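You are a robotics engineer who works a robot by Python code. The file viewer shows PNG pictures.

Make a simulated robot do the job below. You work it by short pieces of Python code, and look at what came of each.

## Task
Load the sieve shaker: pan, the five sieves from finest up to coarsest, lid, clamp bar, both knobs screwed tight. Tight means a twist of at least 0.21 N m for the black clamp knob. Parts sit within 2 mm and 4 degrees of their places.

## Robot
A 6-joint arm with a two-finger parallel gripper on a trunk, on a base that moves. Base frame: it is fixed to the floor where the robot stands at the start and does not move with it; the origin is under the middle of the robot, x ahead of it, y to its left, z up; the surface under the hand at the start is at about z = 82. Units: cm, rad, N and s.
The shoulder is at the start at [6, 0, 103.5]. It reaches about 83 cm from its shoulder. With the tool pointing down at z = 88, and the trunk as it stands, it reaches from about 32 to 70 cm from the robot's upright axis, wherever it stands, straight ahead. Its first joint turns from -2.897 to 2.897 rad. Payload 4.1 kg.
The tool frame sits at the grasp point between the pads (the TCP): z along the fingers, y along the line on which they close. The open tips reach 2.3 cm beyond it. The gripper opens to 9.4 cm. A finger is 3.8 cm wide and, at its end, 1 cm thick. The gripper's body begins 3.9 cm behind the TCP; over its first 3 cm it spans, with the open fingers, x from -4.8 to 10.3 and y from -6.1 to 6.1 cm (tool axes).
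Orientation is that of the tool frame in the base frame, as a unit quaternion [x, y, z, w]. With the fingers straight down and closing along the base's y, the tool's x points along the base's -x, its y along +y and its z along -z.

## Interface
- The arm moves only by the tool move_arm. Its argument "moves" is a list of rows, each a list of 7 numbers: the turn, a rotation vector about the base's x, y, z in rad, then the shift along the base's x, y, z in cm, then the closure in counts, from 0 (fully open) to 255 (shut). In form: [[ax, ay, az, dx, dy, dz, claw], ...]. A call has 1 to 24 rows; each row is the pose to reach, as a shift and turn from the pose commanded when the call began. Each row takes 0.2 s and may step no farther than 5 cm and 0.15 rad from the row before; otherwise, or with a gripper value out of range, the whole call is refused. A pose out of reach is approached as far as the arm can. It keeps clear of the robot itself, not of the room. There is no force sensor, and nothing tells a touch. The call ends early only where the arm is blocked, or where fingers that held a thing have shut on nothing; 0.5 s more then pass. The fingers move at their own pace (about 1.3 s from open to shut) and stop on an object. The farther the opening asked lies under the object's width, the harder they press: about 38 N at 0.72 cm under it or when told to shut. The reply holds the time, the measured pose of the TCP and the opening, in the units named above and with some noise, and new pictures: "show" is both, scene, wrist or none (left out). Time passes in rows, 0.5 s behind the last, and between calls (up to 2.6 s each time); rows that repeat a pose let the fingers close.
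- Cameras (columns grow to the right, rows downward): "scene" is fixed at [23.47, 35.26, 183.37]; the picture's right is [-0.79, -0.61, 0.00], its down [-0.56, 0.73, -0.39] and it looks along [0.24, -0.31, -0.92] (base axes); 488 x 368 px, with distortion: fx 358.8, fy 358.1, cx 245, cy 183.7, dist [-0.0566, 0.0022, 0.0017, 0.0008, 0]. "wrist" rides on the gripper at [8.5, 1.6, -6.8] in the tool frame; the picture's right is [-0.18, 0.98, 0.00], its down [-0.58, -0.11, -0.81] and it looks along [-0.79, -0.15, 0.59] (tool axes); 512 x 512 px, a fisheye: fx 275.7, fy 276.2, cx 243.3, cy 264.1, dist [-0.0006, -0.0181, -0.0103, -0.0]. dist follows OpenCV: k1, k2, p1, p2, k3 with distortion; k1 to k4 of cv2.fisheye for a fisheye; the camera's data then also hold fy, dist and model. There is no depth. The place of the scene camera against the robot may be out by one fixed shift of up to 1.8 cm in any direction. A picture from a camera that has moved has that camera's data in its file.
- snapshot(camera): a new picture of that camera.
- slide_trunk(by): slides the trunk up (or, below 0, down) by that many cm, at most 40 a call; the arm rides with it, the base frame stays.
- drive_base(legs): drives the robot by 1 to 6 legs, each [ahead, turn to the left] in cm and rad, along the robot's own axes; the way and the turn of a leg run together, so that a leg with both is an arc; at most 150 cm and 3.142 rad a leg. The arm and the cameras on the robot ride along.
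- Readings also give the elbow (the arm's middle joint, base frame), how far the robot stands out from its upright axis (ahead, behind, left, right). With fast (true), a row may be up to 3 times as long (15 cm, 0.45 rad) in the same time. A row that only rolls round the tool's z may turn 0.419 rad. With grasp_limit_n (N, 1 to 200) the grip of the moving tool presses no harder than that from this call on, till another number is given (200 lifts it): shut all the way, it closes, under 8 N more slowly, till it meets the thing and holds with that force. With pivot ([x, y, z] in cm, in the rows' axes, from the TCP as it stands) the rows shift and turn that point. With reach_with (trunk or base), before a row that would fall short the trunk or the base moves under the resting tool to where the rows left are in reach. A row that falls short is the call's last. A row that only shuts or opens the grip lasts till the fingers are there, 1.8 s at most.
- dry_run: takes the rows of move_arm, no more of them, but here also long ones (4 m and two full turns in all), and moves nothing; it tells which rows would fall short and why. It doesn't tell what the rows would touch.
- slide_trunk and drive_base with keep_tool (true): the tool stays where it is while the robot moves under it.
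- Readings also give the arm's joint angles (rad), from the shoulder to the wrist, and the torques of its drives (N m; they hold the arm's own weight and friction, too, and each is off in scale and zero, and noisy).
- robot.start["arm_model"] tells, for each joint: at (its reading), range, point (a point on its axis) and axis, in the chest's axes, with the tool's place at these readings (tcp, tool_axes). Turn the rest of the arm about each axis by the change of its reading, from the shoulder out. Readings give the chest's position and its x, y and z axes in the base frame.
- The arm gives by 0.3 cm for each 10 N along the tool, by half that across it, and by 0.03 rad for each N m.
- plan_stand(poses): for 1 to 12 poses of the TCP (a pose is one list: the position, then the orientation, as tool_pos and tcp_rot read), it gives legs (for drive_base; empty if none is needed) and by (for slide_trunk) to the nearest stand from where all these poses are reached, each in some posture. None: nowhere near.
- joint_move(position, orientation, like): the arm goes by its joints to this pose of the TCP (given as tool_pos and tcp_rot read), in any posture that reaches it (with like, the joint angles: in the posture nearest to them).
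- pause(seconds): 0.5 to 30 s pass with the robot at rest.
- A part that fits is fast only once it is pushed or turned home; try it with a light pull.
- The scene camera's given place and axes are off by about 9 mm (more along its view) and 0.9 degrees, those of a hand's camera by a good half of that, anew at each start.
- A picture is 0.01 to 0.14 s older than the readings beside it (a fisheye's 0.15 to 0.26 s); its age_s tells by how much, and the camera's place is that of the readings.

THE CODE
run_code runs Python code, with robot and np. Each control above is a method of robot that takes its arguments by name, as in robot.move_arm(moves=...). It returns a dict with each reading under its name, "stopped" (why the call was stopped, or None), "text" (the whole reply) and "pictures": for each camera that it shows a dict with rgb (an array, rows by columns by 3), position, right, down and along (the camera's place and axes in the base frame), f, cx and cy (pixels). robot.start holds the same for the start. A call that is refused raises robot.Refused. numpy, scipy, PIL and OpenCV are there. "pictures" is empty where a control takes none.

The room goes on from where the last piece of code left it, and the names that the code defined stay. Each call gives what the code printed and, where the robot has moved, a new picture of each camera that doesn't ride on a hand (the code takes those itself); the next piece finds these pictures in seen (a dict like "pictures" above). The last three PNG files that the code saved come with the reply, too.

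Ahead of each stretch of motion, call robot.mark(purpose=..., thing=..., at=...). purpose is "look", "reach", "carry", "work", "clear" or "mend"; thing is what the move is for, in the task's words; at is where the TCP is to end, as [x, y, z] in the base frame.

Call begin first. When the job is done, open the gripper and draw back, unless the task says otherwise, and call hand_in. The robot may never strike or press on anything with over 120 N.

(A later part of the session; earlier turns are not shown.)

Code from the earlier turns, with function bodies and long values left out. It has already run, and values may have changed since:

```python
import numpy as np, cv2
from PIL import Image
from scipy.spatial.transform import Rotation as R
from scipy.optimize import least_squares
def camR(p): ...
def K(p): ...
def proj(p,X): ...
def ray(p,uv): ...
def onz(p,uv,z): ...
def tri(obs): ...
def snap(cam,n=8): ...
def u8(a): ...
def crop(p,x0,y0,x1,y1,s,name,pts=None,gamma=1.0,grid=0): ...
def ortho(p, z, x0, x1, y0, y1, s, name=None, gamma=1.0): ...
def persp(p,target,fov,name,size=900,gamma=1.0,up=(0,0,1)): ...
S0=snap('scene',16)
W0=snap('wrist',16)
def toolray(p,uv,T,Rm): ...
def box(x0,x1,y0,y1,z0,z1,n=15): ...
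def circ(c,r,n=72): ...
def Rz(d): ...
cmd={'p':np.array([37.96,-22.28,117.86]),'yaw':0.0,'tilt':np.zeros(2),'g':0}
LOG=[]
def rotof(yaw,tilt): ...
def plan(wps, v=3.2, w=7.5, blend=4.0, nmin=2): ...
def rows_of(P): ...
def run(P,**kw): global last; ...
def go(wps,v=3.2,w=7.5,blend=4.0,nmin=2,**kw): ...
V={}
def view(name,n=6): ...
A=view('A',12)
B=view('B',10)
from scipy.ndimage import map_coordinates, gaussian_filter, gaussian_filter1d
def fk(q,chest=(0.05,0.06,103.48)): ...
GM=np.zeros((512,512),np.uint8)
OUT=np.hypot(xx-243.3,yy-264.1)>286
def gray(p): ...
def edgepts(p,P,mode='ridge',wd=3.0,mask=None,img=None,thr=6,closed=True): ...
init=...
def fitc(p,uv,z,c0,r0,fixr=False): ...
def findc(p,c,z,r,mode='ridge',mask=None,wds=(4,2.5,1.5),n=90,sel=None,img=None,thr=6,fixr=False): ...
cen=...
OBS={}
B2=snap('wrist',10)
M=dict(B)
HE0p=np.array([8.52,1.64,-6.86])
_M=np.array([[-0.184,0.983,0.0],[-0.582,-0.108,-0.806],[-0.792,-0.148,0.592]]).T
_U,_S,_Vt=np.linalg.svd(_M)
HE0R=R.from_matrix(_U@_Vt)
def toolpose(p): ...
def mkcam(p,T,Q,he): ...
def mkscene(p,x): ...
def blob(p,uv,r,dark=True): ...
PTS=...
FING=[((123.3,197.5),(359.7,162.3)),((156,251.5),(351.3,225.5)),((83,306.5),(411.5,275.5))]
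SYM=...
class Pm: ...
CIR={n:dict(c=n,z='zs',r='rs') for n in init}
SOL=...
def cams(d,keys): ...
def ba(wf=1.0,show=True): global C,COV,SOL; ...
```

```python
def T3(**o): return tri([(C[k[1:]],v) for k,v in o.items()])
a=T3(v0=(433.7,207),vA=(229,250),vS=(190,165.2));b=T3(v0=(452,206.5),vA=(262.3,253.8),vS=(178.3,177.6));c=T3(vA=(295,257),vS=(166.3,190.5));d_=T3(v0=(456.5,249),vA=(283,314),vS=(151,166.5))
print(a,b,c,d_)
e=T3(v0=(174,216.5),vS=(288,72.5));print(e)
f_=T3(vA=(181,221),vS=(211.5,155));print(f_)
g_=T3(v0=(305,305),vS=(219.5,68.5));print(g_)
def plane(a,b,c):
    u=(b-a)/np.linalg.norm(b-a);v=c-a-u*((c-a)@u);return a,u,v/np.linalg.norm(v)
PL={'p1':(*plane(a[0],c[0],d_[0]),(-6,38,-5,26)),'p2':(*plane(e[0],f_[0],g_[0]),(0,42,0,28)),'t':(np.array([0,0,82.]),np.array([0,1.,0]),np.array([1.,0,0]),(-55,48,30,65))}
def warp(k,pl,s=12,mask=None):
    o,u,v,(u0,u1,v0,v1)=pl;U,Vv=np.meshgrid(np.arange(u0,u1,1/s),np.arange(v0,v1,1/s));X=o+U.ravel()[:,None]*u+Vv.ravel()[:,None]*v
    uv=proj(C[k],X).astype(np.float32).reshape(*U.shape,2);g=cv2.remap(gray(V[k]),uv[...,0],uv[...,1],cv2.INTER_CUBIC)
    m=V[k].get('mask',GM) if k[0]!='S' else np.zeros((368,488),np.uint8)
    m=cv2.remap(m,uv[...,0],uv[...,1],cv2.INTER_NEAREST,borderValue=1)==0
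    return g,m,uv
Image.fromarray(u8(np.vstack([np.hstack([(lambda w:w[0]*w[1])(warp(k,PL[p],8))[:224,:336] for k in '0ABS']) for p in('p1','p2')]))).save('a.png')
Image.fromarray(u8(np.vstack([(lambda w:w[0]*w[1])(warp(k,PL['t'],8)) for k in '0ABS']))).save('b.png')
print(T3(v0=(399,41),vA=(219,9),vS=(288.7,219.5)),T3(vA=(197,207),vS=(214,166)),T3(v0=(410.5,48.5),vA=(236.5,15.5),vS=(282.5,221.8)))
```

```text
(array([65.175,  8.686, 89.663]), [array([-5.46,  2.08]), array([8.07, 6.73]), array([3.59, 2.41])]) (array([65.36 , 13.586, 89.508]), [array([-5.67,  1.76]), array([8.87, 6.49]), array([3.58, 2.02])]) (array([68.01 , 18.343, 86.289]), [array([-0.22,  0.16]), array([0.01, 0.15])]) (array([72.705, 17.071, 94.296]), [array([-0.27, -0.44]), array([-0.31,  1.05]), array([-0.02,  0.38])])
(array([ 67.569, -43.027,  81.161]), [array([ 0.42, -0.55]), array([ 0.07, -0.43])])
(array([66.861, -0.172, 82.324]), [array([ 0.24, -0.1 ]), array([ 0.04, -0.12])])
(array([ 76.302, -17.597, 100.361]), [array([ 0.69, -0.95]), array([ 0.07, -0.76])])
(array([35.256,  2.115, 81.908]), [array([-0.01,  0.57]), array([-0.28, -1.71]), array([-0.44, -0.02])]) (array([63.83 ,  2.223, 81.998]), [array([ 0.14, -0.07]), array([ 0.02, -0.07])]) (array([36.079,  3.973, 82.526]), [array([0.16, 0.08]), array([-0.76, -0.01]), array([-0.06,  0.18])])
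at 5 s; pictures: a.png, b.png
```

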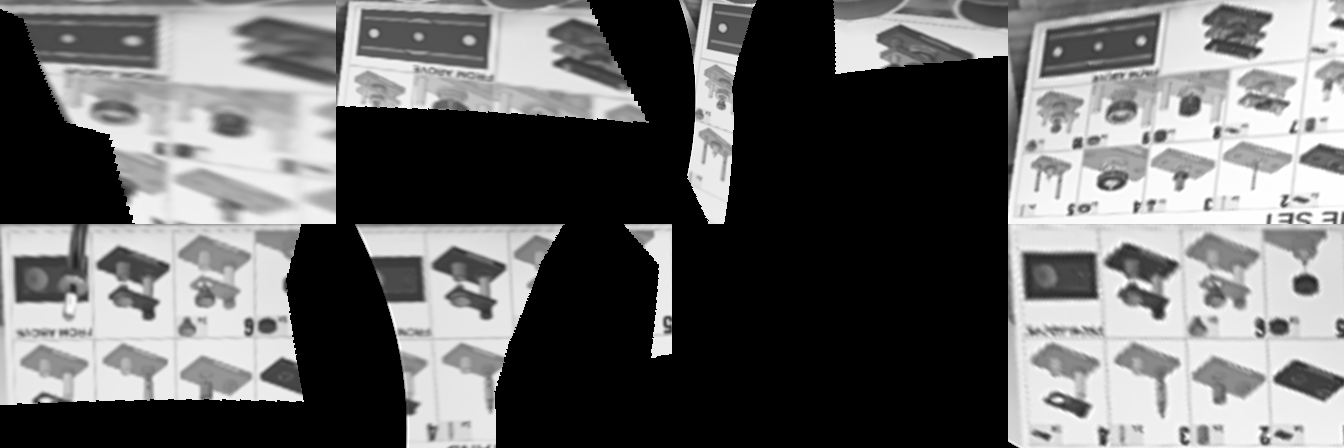

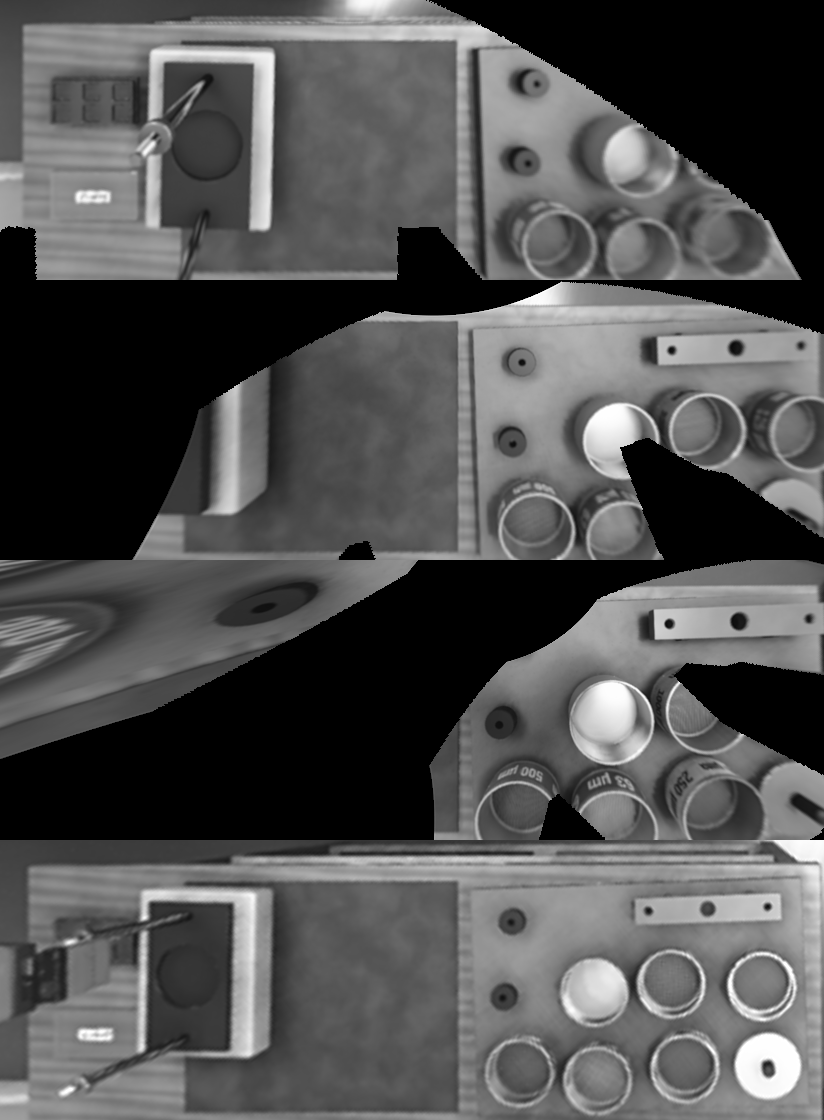

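```python
a=T3(vA=(229,250),vB=(39.5,254),vS=(190,165.2));c=T3(v0=(452,206.5),vA=(295,257),vS=(166.3,190.5));print(a,c)
PL['p1']=(*plane(a[0],c[0],d_[0]),(-4,36,-3.5,26))
PL['t']=(np.array([0,0,82.]),np.array([0,1.,0]),np.array([1.,0,0]),(-18,1.5,36,63))
def warp(k,pl,s=12,mask=None):
    o,u,v,(u0,u1,v0,v1)=pl;U,Vv=np.meshgrid(np.arange(u0,u1,1/s),np.arange(v0,v1,1/s));X=o+U.ravel()[:,None]*u+Vv.ravel()[:,None]*v
    uv=proj(C[k],X).astype(np.float32).reshape(*U.shape,2);g=cv2.remap(gray(V[k]),uv[...,0],uv[...,1],cv2.INTER_CUBIC)
    m=V[k].get('mask',GM) if k[0]!='S' else np.zeros((368,488),np.uint8)
    m=cv2.remap(m,uv[...,0],uv[...,1],cv2.INTER_NEAREST,borderValue=1)==0
    w=X-C[k]['position'];m&=((w@C[k]['along'])/np.linalg.norm(w,axis=1)>0.4).reshape(U.shape)
    return g,m,uv
def automatch(keys,planes=('p1','p2','t'),s=12,sr=7):
    for n in [n for n in PTS if n.startswith('_')]:del PTS[n]
    for pn in planes:
        h=18 if pn!='t' else 30
        Wp={k:warp(k,PL[pn],s) for k in keys};G={}
        for k,(g,m,uv) in Wp.items():
            mf=m.astype(np.float32);lg=np.log(g.clip(0)+30)
            G[k]=(gaussian_filter(lg*mf,2.0)/(gaussian_filter(mf,2.0)+1e-6)-gaussian_filter(lg*mf,9)/(gaussian_filter(mf,9)+1e-6)).astype(np.float32)
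        H,W_=g.shape;e=h+sr
        for y in range(e,H-e,int(h*1.5)):
            for x in range(e,W_-e,int(h*1.5)):
                ks=[k for k in keys if Wp[k][1][y-h-2:y+h+3,x-h-2:x+h+3].all()]
                if len(ks)<2:continue
                res={k:np.linalg.svd(np.array([Wp[k][2][y,x+1]-Wp[k][2][y,x],Wp[k][2][y+1,x]-Wp[k][2][y,x]]))[1][1] for k in ks}
                k0=max(res,key=res.get);t=G[k0][y-h:y+h+1,x-h:x+h+1];gy,gx=np.gradient(t);ev=np.linalg.eigvalsh(np.cov(gx.ravel(),gy.ravel()))
                if ev[0]<(3e-5 if pn!='t' else 1e-7) or ev[0]<0.2*ev[1]:continue
                o={k0:Wp[k0][2][y,x].astype(float)}
                for k in ks:
                    if k==k0 or res[k]<0.17:continue
                    r=cv2.matchTemplate(G[k][y-e:y+e+1,x-e:x+e+1],t,cv2.TM_CCOEFF_NORMED);j,i=np.unravel_index(r.argmax(),r.shape)
                    if r.max()<0.9 or min(i,j)==0 or max(i,j)==2*sr:continue
                    gr=np.array([r[j,i+1]-r[j,i-1],r[j+1,i]-r[j-1,i]])/2;xy=(r[j+1,i+1]+r[j-1,i-1]-r[j+1,i-1]-r[j-1,i+1])/4
                    dd=-np.linalg.solve([[r[j,i+1]+r[j,i-1]-2*r[j,i],xy],[xy,r[j+1,i]+r[j-1,i]-2*r[j,i]]],gr)
                    q=[[y+j-sr+dd[1]],[x+i-sr+dd[0]]];o[k]=np.array([map_coordinates(Wp[k][2][...,c_],q,order=1)[0] for c_ in(0,1)],float)
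                if len(o)>=2:PTS[f'_{pn}_{x}_{y}']=o
def replane():
    for pn in('p1','p2'):
        X=np.array([x for n,x in SOL['X'].items() if n.startswith('_'+pn)]);m=X.mean(0);nn=np.linalg.svd(X-m)[2][2];o,u,v,b=PL[pn]
        print(pn,len(X),np.std((X-m)@nn),m,nn)
        o=o-nn*((o-m)@nn);u=u-nn*(u@nn);v=v-nn*(v@nn);PL[pn]=(*plane(o,o+u,o+v),b)
    X=np.array([x for n,x in SOL['X'].items() if n.startswith('_t')])
    if len(X):print('mat',len(X),X[:,2].mean(),X[:,2].std())
def prune(th=0.6):
    for k,d in SOL['pe'].items():
        for n,e in d.items():
            if e>th and n.startswith('_') and n in PTS:
                del PTS[n][k]
                if len(PTS[n])<2:del PTS[n]
automatch('0ABS');print(len(PTS));ba(1,False);replane();automatch('0ABS');ba(1,False);prune();replane();ba(0.001);ba(1)
```

```text
(array([68.035,  7.788, 86.304]), [array([-0.01,  0.1 ]), array([0.49, 0.04]), array([ 0.15, -0.12])]) (array([68.057, 18.334, 86.286]), [array([ 0.08, -0.31]), array([-0.35,  0.32]), array([-0.09,  0.04])])
178
p1 85 0.04392037785637817 [72.829 21.993 94.473] [ 0.869  0.001 -0.494]
p2 64 0.04135830707921487 [ 72.726 -23.04   92.414] [ 0.87   0.004 -0.492]
mat 24 81.86627801325496 0.03011386357886617
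p1 85 0.04189941229164176 [72.635 21.467 94.143] [ 0.87   0.002 -0.494]
p2 73 0.032770348002311295 [ 73.082 -23.206  93.046] [-0.87  -0.004  0.493]
mat 24 81.86448202528663 0.027303739030828323
cost 54.19188751058638 2601
v0 [0.009 0.031 0.002 0.101 0.063 0.042] +- [0.04  0.043 0.037 0.066 0.067 0.054]
vA [-0.012 -0.098  0.033 -0.098 -0.11  -0.1  ] +- [0.038 0.05  0.031 0.061 0.068 0.053]
vB [ 0.003  0.038 -0.035  0.016  0.014  0.033] +- [0.039 0.045 0.041 0.06  0.059 0.053]
he [-0.425 -0.747  0.044  0.254  0.082  0.827] +- [0.194 0.225 0.476 0.074 0.098 0.265]
sc [ 0.723 -1.034  0.423  0.184 -0.848 -0.231] +- [0.319 0.221 0.551 0.095 0.166 0.267]
fg [ 1.9    2.3   -2.508] +- [0.05 0.05 1.99]
blue [57.402  9.907] +- [0.257 0.293]
green [58.478 19.248] +- [0.267 0.297]
grey [57.254 29.735] +- [0.279 0.298]
pan [47.886 19.007] +- [0.233 0.252]
red [47.538 39.088] +- [0.267 0.269]
rs [3.903] +- [0.015]
yellow [47.064 28.24 ] +- [0.242 0.255]
zp [87.367] +- [0.487]
zs [87.281] +- [0.487]
{'k1': array([48.811,  7.7  , 85.78 ]), 'k2': array([39.618,  8.858, 85.816]), 'b1': array([38.499, 25.565, 86.016]), 'b2': array([38.357, 32.76 , 86.001]), 'b3': array([38.2  , 39.973, 86.036])}
{'0': (160, 0.06), 'A': (83, 0.07), 'B': (18, 0.07), 'S': (185, 0.07)}
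fing [ 23.064  -5.052   8.722  -2.763  21.466  -4.513   8.623  -1.256  31.296 -19.047   4.85  -21.829   0.286   0.355   0.191   2.37    3.172   1.976]
cost 69.76995340109643 2601
v0 [0.016 0.042 0.002 0.092 0.061 0.056] +- [0.039 0.046 0.036 0.055 0.064 0.053]
vA [-0.127 -0.121  0.039 -0.112 -0.082 -0.088] +- [0.043 0.041 0.032 0.056 0.062 0.052]
vB [ 0.067  0.032 -0.042  0.016  0.002  0.038] +- [0.052 0.042 0.038 0.058 0.056 0.053]
he [-0.995 -0.179  0.763  0.219  0.109  0.013] +- [0.034 0.022 0.061 0.047 0.087 0.099]
sc [ 0.585 -0.475 -0.154  0.21  -0.779  0.595] +- [0.27  0.163 0.199 0.087 0.159 0.104]
fg [ 1.779  2.294 -2.73 ] +- [0.029 0.05  0.062]
blue [57.543 10.943] +- [0.076 0.053]
green [58.488 20.311] +- [0.08  0.064]
grey [57.113 30.797] +- [0.086 0.08 ]
pan [47.884 19.918] +- [0.068 0.055]
red [47.254 40.028] +- [0.086 0.092]
rs [3.908] +- [0.009]
yellow [46.934 29.158] +- [0.072 0.069]
zp [86.611] +- [0.086]
zs [86.52] +- [0.086]
{'k1': array([48.973,  8.609, 85.02 ]), 'k2': array([39.757,  9.64 , 85.054]), 'b1': array([38.391, 26.346, 85.273]), 'b2': array([38.145, 33.552, 85.254]), 'b3': array([37.885, 40.775, 85.289])}
{'0': (160, 0.06), 'A': (83, 0.08), 'B': (18, 0.08), 'S': (185, 0.07)}
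fing [ 0.213  0.018 -0.161 -0.179  0.788 -1.034  0.043  1.947 -0.28  -0.701  0.034  0.489 -0.782 -0.234  0.01  -0.448  0.949  0.882]
at 5 s; pictures: none, as the robot has not moved
```

```python
def side(p,c,z0,z1,hw,s,name=None,gamma=1.0,r=0):
    # vertical plane through c (r=0) or unwrapped cylinder of radius r facing the camera
    d=np.array(p['position'])[:2]-np.array(c)[:2];a0=np.arctan2(d[1],d[0])
    U,Z=np.meshgrid(np.arange(-hw,hw,1/s),np.arange(z1,z0,-1/s))
    if r: X=np.stack([c[0]+abs(r)*np.cos(a0+(r<0)*np.pi+U/r),c[1]+abs(r)*np.sin(a0+(r<0)*np.pi+U/r),Z],-1)
    else: X=np.stack([c[0]-U*np.sin(a0),c[1]+U*np.cos(a0),Z],-1)
    uv=proj(p,X.reshape(-1,3)).astype(np.float32).reshape(*U.shape,2)
    o=u8(255*(np.clip(cv2.remap(p['rgb'].astype(np.float32),uv[...,0],uv[...,1],cv2.INTER_CUBIC),0,255)/255)**gamma).copy()
    for z in np.arange(np.ceil(z0),z1,0.5):
        v=int(round((z1-z)*s));cv2.line(o,(0,v),(8,v),(255,255,0),1);cv2.circle(o,(int(hw*s),v),1,(255,0,0),-1);cv2.putText(o,str(z),(10,v+4),0,0.4,(255,255,0),1)
    for u in range(int(-hw),int(hw)+1):
        x=int(round((u+hw)*s));cv2.line(o,(x,0),(x,8),(255,255,0),1);cv2.putText(o,str(u),(x-4,20),0,0.4,(255,255,0),1)
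    if name:Image.fromarray(o).save(name)
    return o
Image.fromarray(np.vstack([np.hstack([side(C['B'],SOL[n],81,87.5,5,60,r=4.0,gamma=0.7) for n in ns]) for ns in(('pan','grey'),('blue','green'))])).save('a.png')
for n,a,b in [('fartop',(308.8,70.3),(213.7,263.5)),('neartop',(353.8,97.8),(166,143)),('farcollar',(307.6,76),(214.8,244.5)),('nearcollar',(352.2,103.3),(174,126.8)),('rodfar_base',(300,109.3),(223,166)),('rodnear_base',(338.2,133.8),(200.7,77)),('c1',(287,117.7),(255.5,170)),('c2',(333,148.7),(236.3,58.3)),('c3',(350.7,127),(162.3,75.3))]:
    print(n,T3(vS=a,v0=b))
Image.fromarray(np.hstack([ortho(C[k],89,34,58,-37,-18,30,gamma=0.6) for k in '0S'])).save('b.png')
```

```text
fartop (array([ 52.728, -28.087, 106.688]), [array([ 0.09, -0.38]), array([ 0.6 , -0.76])])
neartop (array([ 38.394, -27.85 , 106.476]), [array([-0.1 , -0.45]), array([ 0.53, -1.57])])
farcollar (array([ 52.782, -28.215, 104.08 ]), [array([ 0.01, -0.07]), array([ 0.1 , -0.14])])
nearcollar (array([ 38.137, -27.602, 104.471]), [array([-0.1 , -0.26]), array([ 0.21, -0.91])])
rodfar_base (array([ 52.935, -28.207,  88.105]), [array([-0.02, -0.09]), array([ 0.07, -0.19])])
rodnear_base (array([ 38.39 , -27.763,  88.336]), [array([0.02, 0.02]), array([0.  , 0.06])])
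c1 (array([ 54.608, -23.381,  87.797]), [array([-0.18, -0.67]), array([ 0.48, -1.29])])
c2 (array([ 36.996, -22.978,  87.261]), [array([-0.03, -0.03]), array([-0.01, -0.09])])
c3 (array([ 36.73 , -32.575,  87.922]), [array([-0.07, -0.06]), array([-0.03, -0.2 ])])
at 5 s; pictures: a.png, b.png
```

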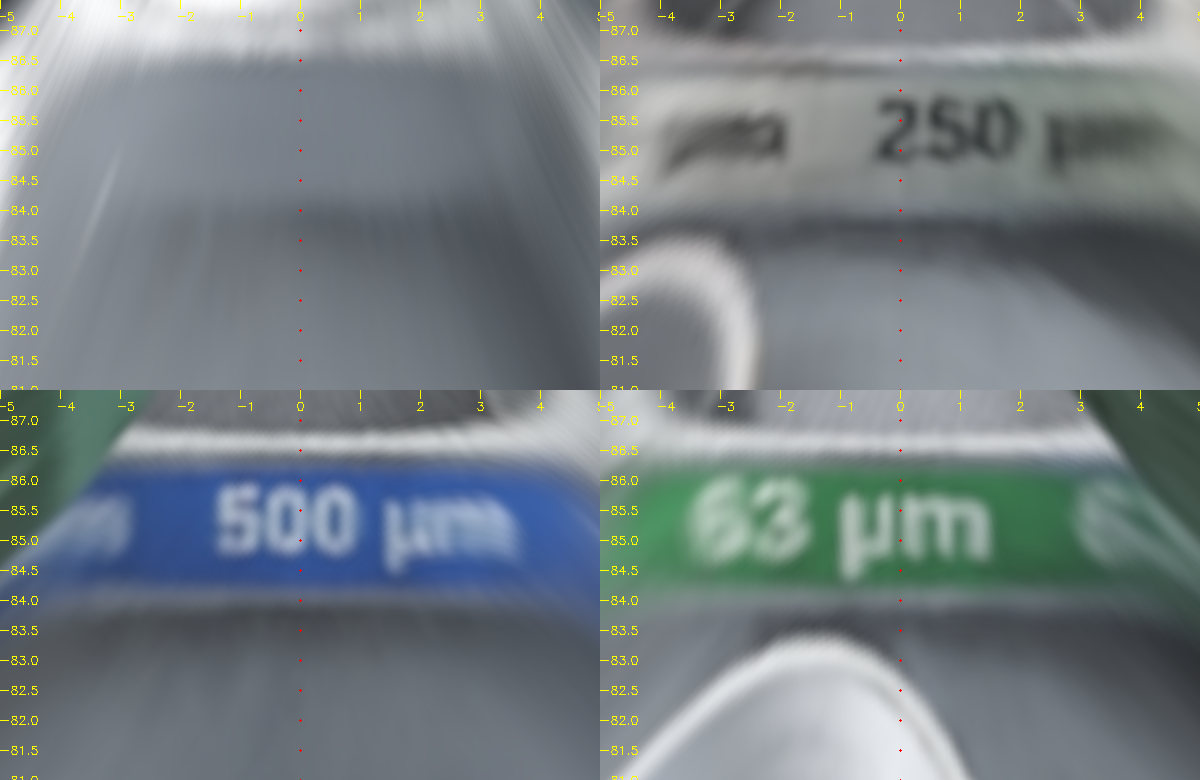

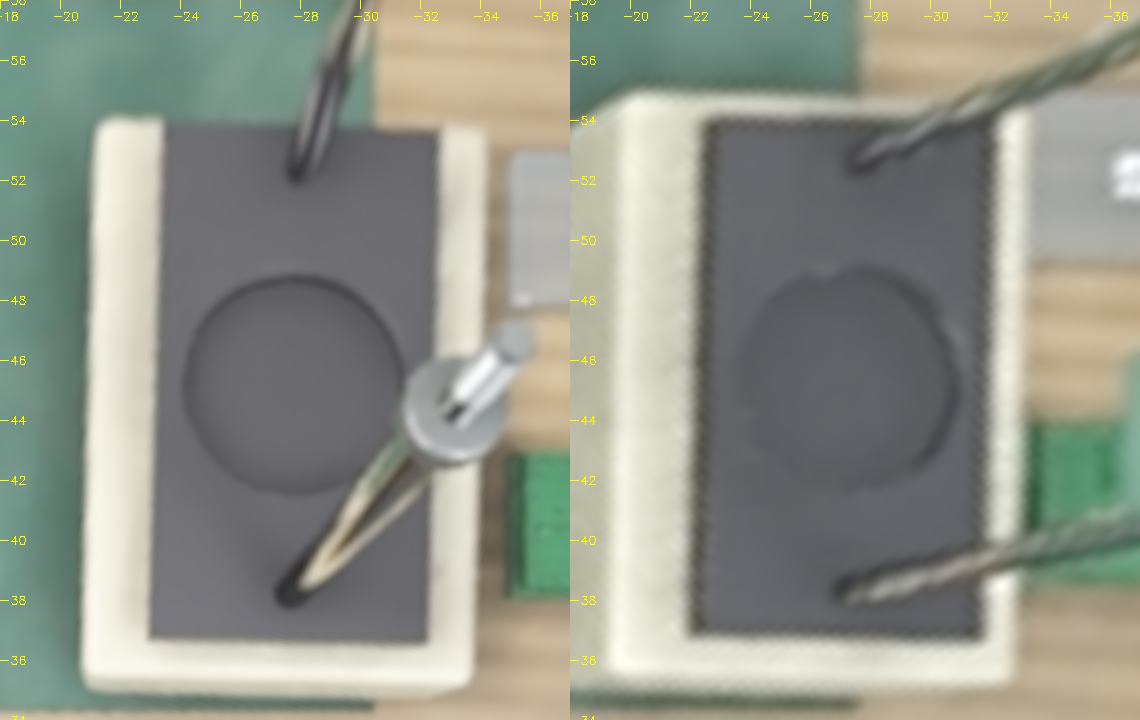

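```python
robot.mark(purpose='reach',thing='pan',at=[47.88,19.92,86.95])
go([[47.88,19.92,91,45],[47.88,19.92,86.95,45]],v=2.0,blend=2)
def cal(k):
    p=V[k];p['tp']=toolpose(p);C[k]=mkcam(p,*p['tp'],SOL['he']);return C[k]
view('C',8);c=cal('C');print(c['TT'])
crop(c,0,0,512,400,2.2,'a.png',grid=20,pts=np.vstack([proj(c,circ((*SOL[n],SOL[CIR[n]['z']][0]),3.9,50)) for n in init]))
```

```text
t 6.5 rows 7 cmd [47.88 19.92 86.95] 45.0 err [ 0.13 -0.21 -0.08] [-0.044  0.106  0.134] open 9.41 stopped None
  q [-0.44, 0.613, 0.0, 1.784, 0.0, 0.747, -0.347] tau [-0.72, -14.24, 0.09, -6.27, 0.02, -0.31, 0.02] chest [0.03, 0.06, 103.49]
[47.975 19.795 86.931]
at 7 s; pictures: scene, a.png
```

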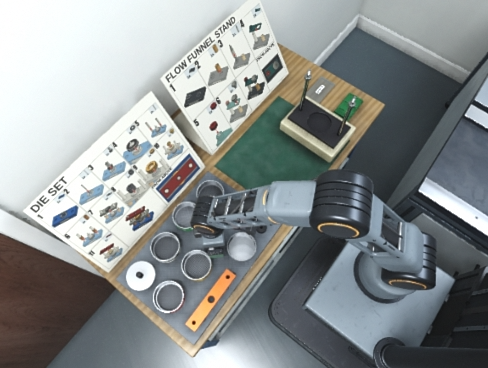

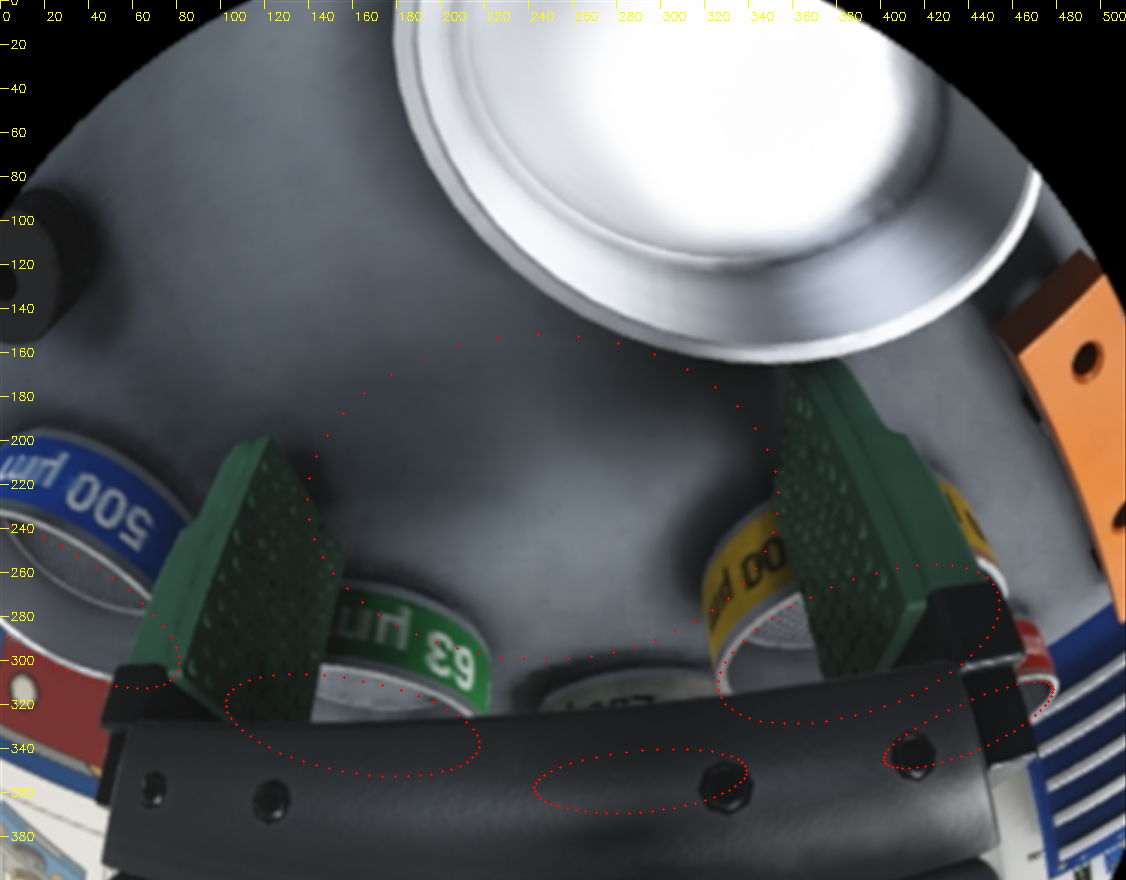

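```python
view('C2',8);c=cal('C2');SC=snap('scene',12)
print(c['TT'],V['C2']['position'],V['C']['position'])
crop(c,0,0,512,400,2.2,'a.png',grid=20,pts=np.vstack([proj(c,circ((*SOL[n],SOL[CIR[n]['z']][0]),3.9,50)) for n in init]),gamma=0.7)
cs=mkscene(SC,SOL['sc'])
crop(cs,105,160,295,345,6,'b.png',grid=10,pts=np.vstack([proj(cs,circ((*SOL[n],SOL[CIR[n]['z']][0]),3.9,50)) for n in init]+[proj(cs,c['TT']+c['QQ'].apply(np.r_[box(-1.9,1.9,4.7,5.7,-3,2.3,8),box(-2.5,2.5,-5.5,5.5,-10,-3.9,8)]))]),gamma=0.8)
print(plan([[47.88,19.92,91,45]]))
for l in LOG[-2:]:print(l[1]['text'])
```

```text
[47.975 19.795 86.931] [40.74 14.99 93.87] [40.74 14.99 93.87]
[[47.88  19.92  87.625 45.     0.     0.     0.   ]
 [47.88  19.92  88.975 45.     0.     0.     0.   ]
 [47.88  19.92  90.325 45.     0.     0.     0.   ]
 [47.88  19.92  91.    45.     0.     0.     0.   ]]
t: 4.9
tool_pos: [46.69, 19.53, 95.03]
tcp_rot: [-0.384, 0.923, -0.001, -0.001]
opening: 9.41
joint angles: [-0.449, 0.429, 0.0, 1.796, -0.003, 0.918, -0.337]
joint torques: [-0.82, -13.61, 0.2, -7.15, 0.07, -0.09, -0.09]
elbow: [20.5, 7.2, 130.3]
joints allow a turn about the tool's z of: [3.316, -2.618]
trunk travel left (down, up): [-46.5, 12.5]
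robot x, y, heading: [0.49, 0.02, -0.006]
stands out: [52.4, 25.5, 27.3, 26.8]
chest position: [0.03, 0.06, 103.48]
chest axes: [[1.0, 0.0, 0.0001], [0.0, 1.0, 0.0], [-0.0001, 0.0, 1.0]]
t: 6.5
tool_pos: [48.01, 19.71, 86.87]
tcp_rot: [-0.384, 0.924, 0.0, -0.001]
opening: 9.41
joint angles: [-0.44, 0.613, 0.0, 1.784, 0.0, 0.747, -0.347]
joint torques: [-0.72, -14.24, 0.09, -6.27, 0.02, -0.31, 0.02]
elbow: [24.8, 9.07, 127.0]
joints allow a turn about the tool's z of: [3.316, -2.618]
trunk travel left (down, up): [-46.5, 12.5]
robot x, y, heading: [0.49, 0.02, -0.006]
stands out: [53.7, 25.5, 27.3, 26.8]
chest position: [0.03, 0.06, 103.49]
chest axes: [[1.0, 0.0, 0.0002], [0.0, 1.0, 0.0], [-0.0002, 0.0, 1.0]]
at 7 s; pictures: a.png, b.png
```

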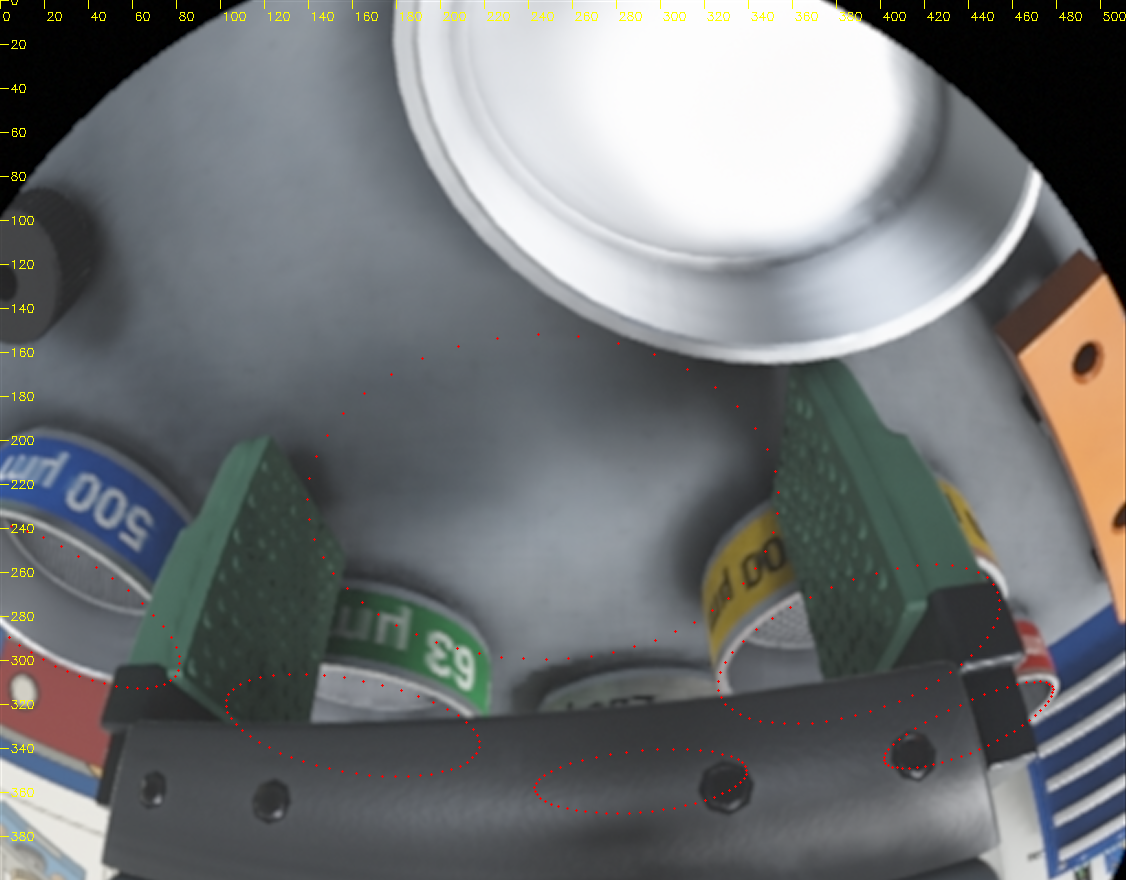

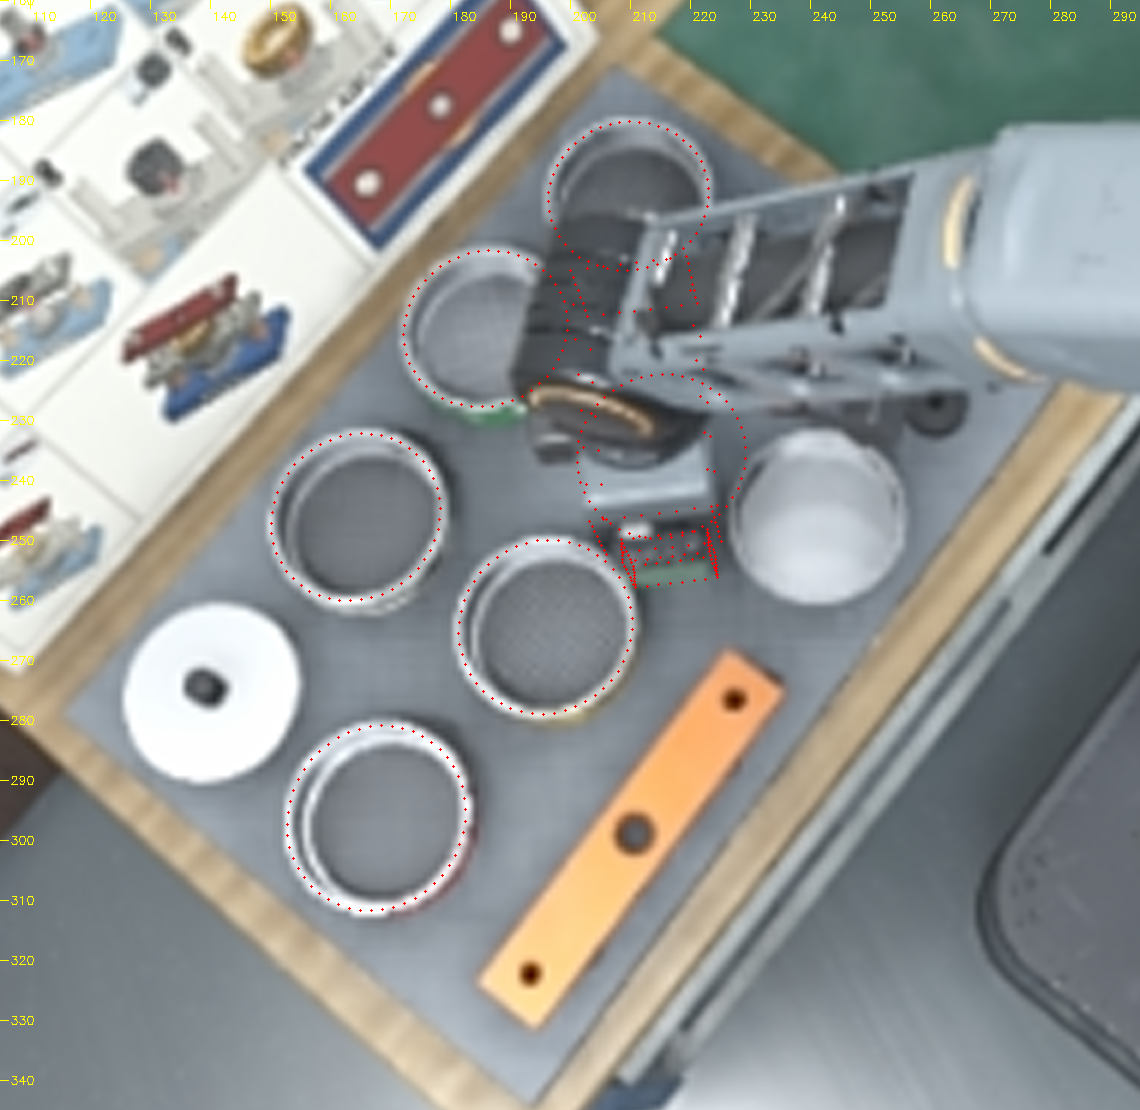

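```python
def settle(t=0.5):
    global last
    last=robot.pause(seconds=t);r=last
    print('t',r['t'],'err',np.array(r['tool_pos'])-cmd['p'],'fk',fk(r['joint angles'])[0]-cmd['p'],'open',r['opening'],'tau',r['joint torques'])
settle()
view('D',8);c=cal('D');SD=snap('scene',12);cs=mkscene(SD,SOL['sc'])
print(c['TT'])
uv=np.array([(184,20),(196,78),(240,128),(300,155),(345,162),(400,155),(445,128),(468,90)])
x,e=fitc(c,uv,86.6,(41,17),3.9);print(x,e)
print(onz(cs,(241.3,246),86.6))
crop(c,0,0,512,400,2.2,'a.png',grid=20,pts=np.vstack([proj(c,circ((*SOL[n],SOL[CIR[n]['z']][0]),3.9,50)) for n in init if n!='pan']+[proj(c,circ((x[0],x[1],86.6),x[2]))]),gamma=0.9)
crop(cs,200,210,280,290,10,'b.png',grid=10,pts=proj(cs,circ((x[0],x[1],86.6),3.9,30)))
```

```text
t 7.0 err [ 0.14 -0.21 -0.09] fk [ 0.144 -0.141 -0.024] open 9.41 tau [-1.31, -15.38, 0.38, -5.86, 0.05, -0.24, 0.0]
[48.041 19.745 86.904]
[40.478 17.6    3.769] [-0.039  0.066  0.048 -0.057 -0.057  0.016  0.034 -0.014]
[[40.395 17.705 86.6  ]]
at 7 s; pictures: scene, a.png, b.png
```

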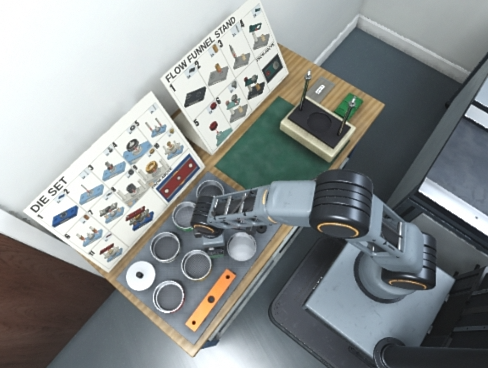

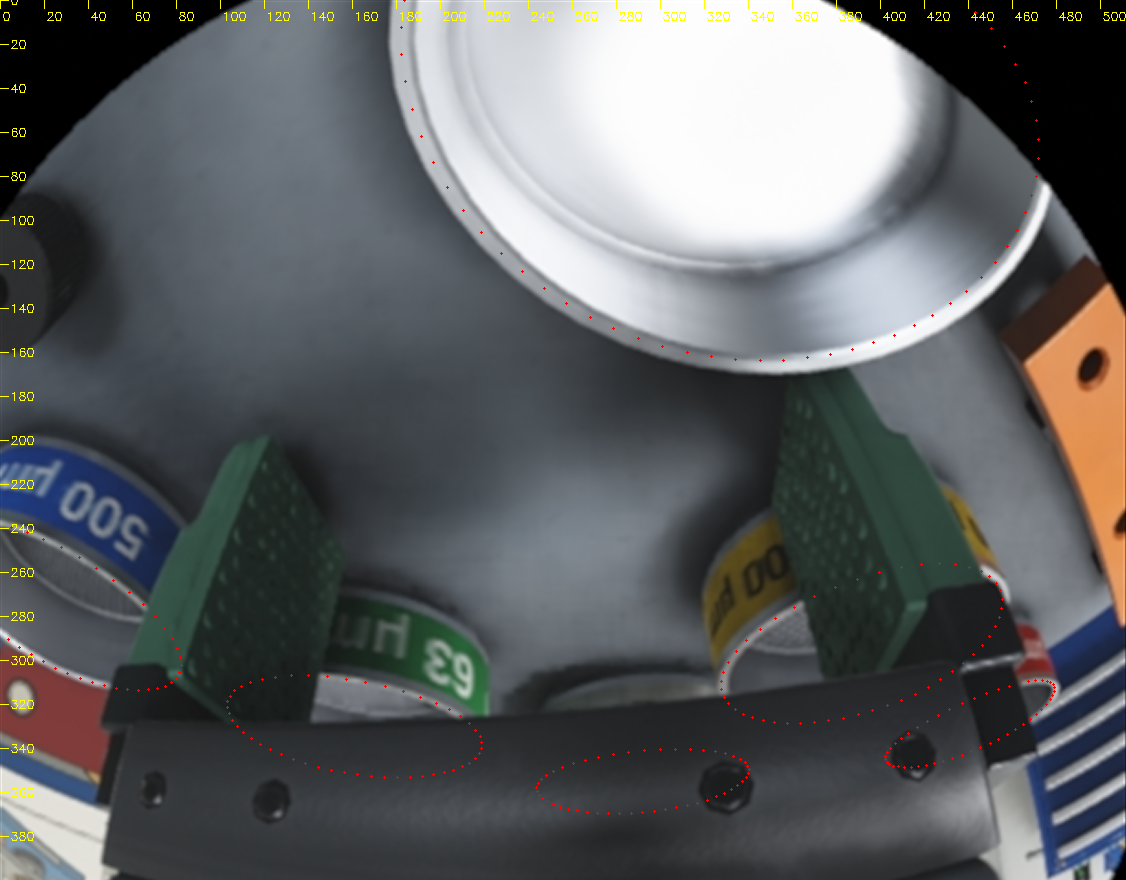

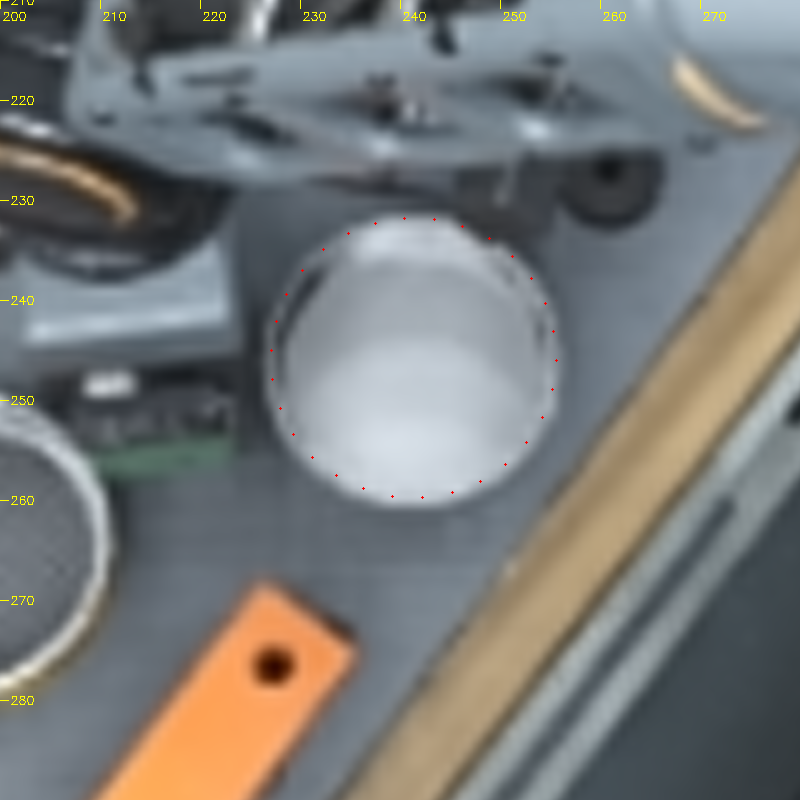

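```python
D=C['D']
e,x,sd=findc(D,(40.47,17.65),86.6,4.0,'down',OUT.astype(np.uint8),wds=(8,4,2),n=180);print(len(e),x,sd)
OBS['D','pan2']=e;CIR['pan2']=dict(c='pan2',z='zp',r='ro');SOL['pan2']=x[:2];SOL['ro']=4.0
for n in('blue','green','yellow','red'):
    OBS['D',n]=edgepts(D,circ((*SOL[n],SOL['zs'][0]),3.9,90),'ridge',2.5,GM,thr=12);print(n,len(OBS['D',n]))
PTS['b1']['D']=np.array([496.5,167.3])
import inspect
crop(D,470,130,512,200,10,'a.png',grid=10,pts=[PTS['b1']['D'],*proj(D,circ(SOL['X']['b1'],0.5,20))])
crop(D,0,0,512,400,2.2,'b.png',pts=np.vstack([e for (a,b),e in OBS.items() if a=='D']))
V['A']['lag']=np.r_[np.array([37.96,-22.28,117.86])-[43,6,107],0,0,np.radians(-20)]
V['B']['lag']=np.r_[np.array([43,6,107])-[46.82,19.64,95],0,0,np.radians(-25)]
ec,xc,sd=findc(C['C'],(40.47,17.65),86.6,4.0,'down',OUT.astype(np.uint8),wds=(8,4,2),n=180);print(xc,(x[2]/xc[2]-1)*(D['position'][2]-86.6),V['C']['age_s'],A['age_s'],B['age_s'])
```

```text
90 [40.353 17.674  4.013] 0.004670313232400197
blue 29
green 4
yellow 14
red 18
[40.345 17.637  3.875] 0.2284985982097333 0.184 0.182 0.196
at 7 s; pictures: a.png, b.png
```

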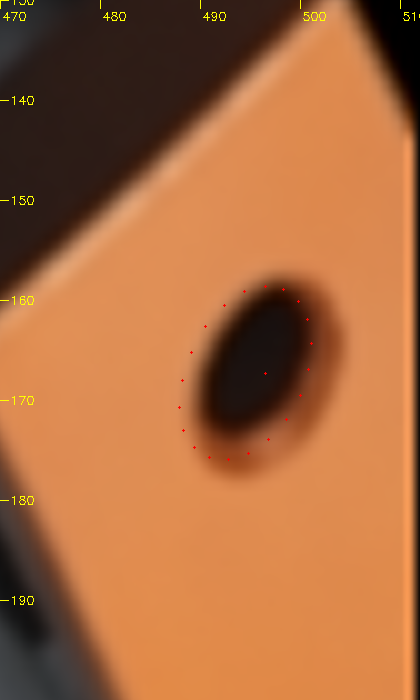

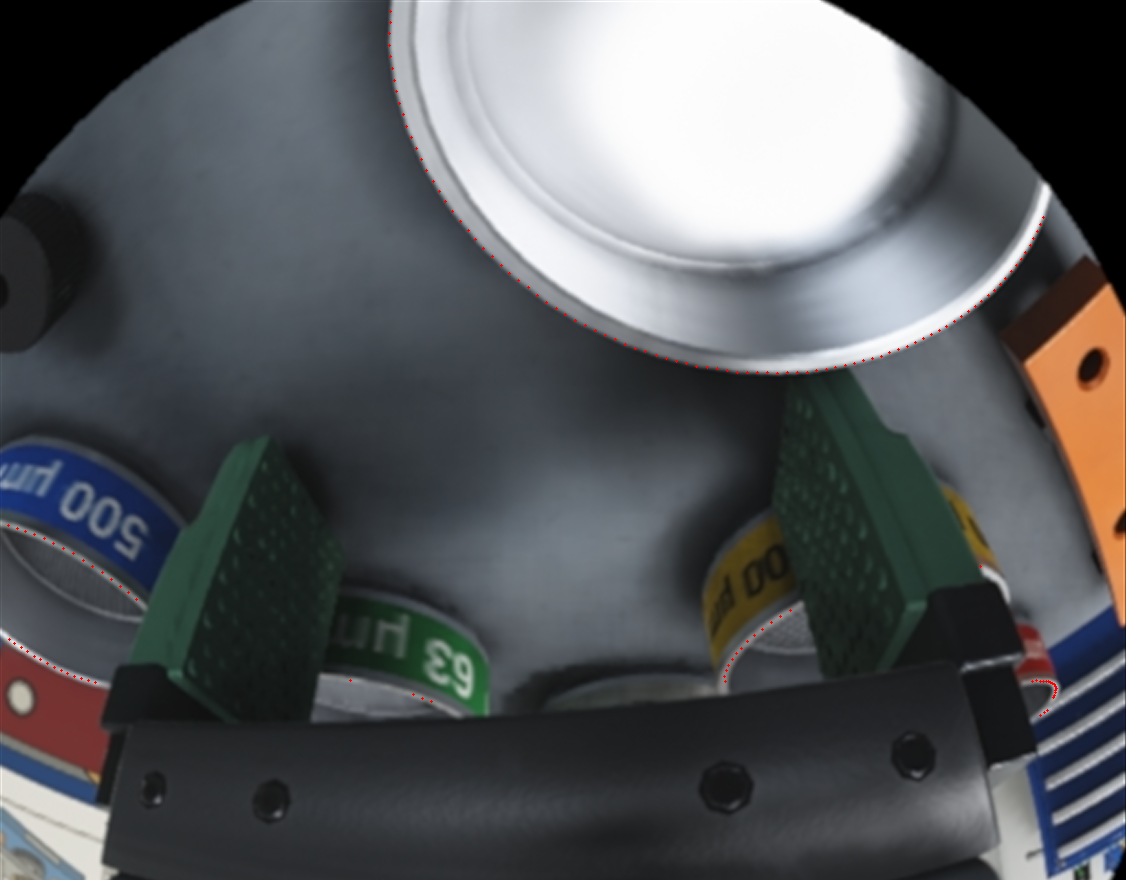

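```python
V['A']['lag']=V['A']['lag']/30*0.42;V['B']['lag']=V['B']['lag']/18*0.45
_tp=toolpose
def toolpose(p):
    T,Q=_tp(p);l=p.get('lag',np.zeros(6));return T+l[:3],R.from_rotvec(l[3:])*Q
del PTS['b1']['D']
automatch('0ABDS');ba(1,False);prune();replane();ba(0.001);ba(1)
```

```text
p1 85 0.043362845647470685 [72.335 21.116 94.344] [ 0.869  0.    -0.494]
p2 73 0.03268895279301479 [ 72.747 -23.261  93.275] [-0.869 -0.003  0.494]
mat 24 82.18368370580771 0.026514343845281133
cost 105.18921324694075 2762
v0 [ 0.01  -0.024  0.01   0.109  0.047 -0.132] +- [0.04  0.041 0.037 0.059 0.063 0.063]
vA [-0.03   0.029 -0.013 -0.071 -0.071  0.027] +- [0.039 0.038 0.033 0.053 0.06  0.053]
vB [ 0.029  0.138 -0.155  0.013  0.022  0.485] +- [0.031 0.078 0.06  0.054 0.057 0.067]
vD [-0.009 -0.179  0.198 -0.015 -0.031 -0.075] +- [0.031 0.08  0.082 0.052 0.059 0.062]
he [-0.469 -0.402 -0.065  0.318  0.061  0.247] +- [0.21  0.223 0.476 0.055 0.08  0.258]
sc [ 0.484 -1.178  0.055  0.137 -0.82   0.174] +- [0.329 0.222 0.547 0.092 0.158 0.259]
fg [ 1.9    2.3   -2.509] +- [0.05 0.05 1.99]
blue [57.029 10.107] +- [0.276 0.288]
green [58.03  19.386] +- [0.287 0.291]
grey [56.731 29.78 ] +- [0.297 0.29 ]
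pan [47.514 19.069] +- [0.254 0.248]
pan2 [40.192 16.921] +- [0.23  0.219]
red [47.038 38.983] +- [0.286 0.263]
ro [3.913] +- [0.024]
rs [3.873] +- [0.015]
yellow [46.622 28.223] +- [0.263 0.249]
zp [87.772] +- [0.492]
zs [87.688] +- [0.491]
{'k1': array([48.514,  7.855, 86.204]), 'k2': array([39.386,  8.932, 86.251]), 'b1': array([38.154, 25.505, 86.429]), 'b2': array([37.961, 32.644, 86.407]), 'b3': array([37.754, 39.8  , 86.439])}
{'0': (160, 0.06), 'A': (83, 0.08), 'B': (18, 0.1), 'D': (1, 0.44), 'S': (184, 0.06)}
fing [ 15.077  -6.64   -1.118  -3.93   13.645  -6.416  -0.121  -2.159  21.333 -22.77   -7.898 -23.51   -0.971  -0.337  -0.566  -0.18    0.963   0.529]
cost 120.556259446101 2762
v0 [-0.001 -0.01   0.016  0.09   0.062 -0.079] +- [0.038 0.038 0.036 0.053 0.063 0.055]
vA [-0.113  0.032 -0.012 -0.095 -0.066  0.062] +- [0.034 0.034 0.033 0.052 0.058 0.053]
vB [ 0.065  0.08  -0.179  0.006  0.003  0.512] +- [0.034 0.047 0.048 0.053 0.055 0.066]
vD [ 0.015 -0.23   0.14  -0.051 -0.079 -0.08 ] +- [0.034 0.052 0.058 0.052 0.062 0.063]
he [-0.986 -0.194  0.756  0.232  0.121 -0.106] +- [0.035 0.021 0.061 0.041 0.073 0.094]
sc [ 0.706 -0.856 -0.481  0.191 -0.717  0.562] +- [0.262 0.164 0.201 0.088 0.153 0.097]
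fg [ 1.784  2.293 -2.733] +- [0.03  0.05  0.062]
blue [57.343 10.658] +- [0.062 0.056]
green [58.287 19.974] +- [0.062 0.068]
grey [56.918 30.395] +- [0.064 0.087]
pan [47.74  19.586] +- [0.05 0.06]
pan2 [40.4   17.387] +- [0.044 0.056]
red [47.137 39.578] +- [0.061 0.1  ]
ro [3.928] +- [0.02]
rs [3.884] +- [0.009]
yellow [46.793 28.773] +- [0.051 0.075]
zp [86.866] +- [0.093]
zs [86.77] +- [0.092]
{'k1': array([48.819,  8.341, 85.286]), 'k2': array([39.661,  9.366, 85.33 ]), 'b1': array([38.307, 25.978, 85.539]), 'b2': array([38.066, 33.141, 85.515]), 'b3': array([37.811, 40.322, 85.547])}
{'0': (160, 0.06), 'A': (83, 0.09), 'B': (18, 0.1), 'D': (1, 0.39), 'S': (184, 0.06)}
fing [ 0.288 -0.221 -0.084  0.038  0.803 -1.063 -0.068  2.251 -0.304 -0.94   0.019  0.663 -1.041 -0.376 -0.148 -0.97   0.496  0.584]
at 7 s; pictures: none, as the robot has not moved
```

```python
V['A']['lag']*=0.15;V['B']['lag']*=0.1
ba(1)
```

```text
cost 91.02613907428815 2762
v0 [0.01  0.048 0.008 0.116 0.06  0.054] +- [0.039 0.046 0.036 0.052 0.063 0.049]
vA [-0.149 -0.087  0.034 -0.095 -0.085 -0.067] +- [0.035 0.034 0.029 0.052 0.061 0.046]
vB [ 0.026  0.023 -0.039  0.013 -0.001  0.074] +- [0.031 0.029 0.028 0.053 0.055 0.051]
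vD [ 0.04  -0.004 -0.004 -0.059 -0.049 -0.022] +- [0.033 0.03  0.031 0.051 0.058 0.053]
he [-0.992 -0.178  0.757  0.249  0.135 -0.004] +- [0.034 0.02  0.061 0.04  0.071 0.089]
sc [ 0.586 -0.53  -0.285  0.187 -0.769  0.592] +- [0.26  0.153 0.183 0.085 0.152 0.092]
fg [ 1.783  2.293 -2.734] +- [0.029 0.05  0.062]
blue [57.461 10.893] +- [0.056 0.042]
green [58.402 20.247] +- [0.057 0.049]
grey [57.023 30.707] +- [0.059 0.061]
pan [47.816 19.854] +- [0.048 0.042]
pan2 [40.413 17.636] +- [0.044 0.04 ]
red [47.202 39.92 ] +- [0.058 0.071]
ro [3.957] +- [0.02]
rs [3.899] +- [0.007]
yellow [46.858 29.074] +- [0.049 0.051]
zp [86.678] +- [0.075]
zs [86.584] +- [0.072]
{'k1': array([48.905,  8.565, 85.089]), 'k2': array([39.707,  9.596, 85.121]), 'b1': array([38.344, 26.267, 85.343]), 'b2': array([38.099, 33.46 , 85.316]), 'b3': array([37.84 , 40.67 , 85.344])}
{'0': (160, 0.06), 'A': (83, 0.08), 'B': (18, 0.1), 'D': (1, 0.18), 'S': (184, 0.07)}
fing [ 0.301 -0.064 -0.146 -0.108  0.886 -0.995  0.023  2.128 -0.295 -0.812 -0.012  0.586 -0.977 -0.341 -0.212 -0.695  0.686  0.627]
at 7 s; pictures: none, as the robot has not moved
```

```python
robot.mark(purpose='mend',thing='pan',at=[40.4,17.65,87.0])
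go([[47.95,19.8,92,45],[40.4,17.65,92,38],[40.4,17.65,87.0,38]],v=2.0,blend=2.3)
view('E',8);c=cal('E');print(c['TT'])
crop(c,0,0,512,400,2.2,'a.png',grid=20,pts=np.vstack([proj(c,circ((*SOL[n],SOL[CIR[n]['z']][0]),3.9,50)) for n in ['pan2','blue','green','yellow']]))
```

```text
t 9.6 rows 11 cmd [40.4  17.65 87.  ] 38.0 err [ 0.12 -0.09 -0.07] [ 0.004 -0.362  0.283] open 9.41 stopped None
  q [-0.473, 0.438, 0.0, 2.098, -0.007, 0.602, -0.188] tau [-0.78, -13.13, 0.41, -5.79, 0.04, -0.14, -0.11] chest [0.04, 0.07, 103.48]
[40.497 17.603 86.932]
at 10 s; pictures: scene, a.png
```

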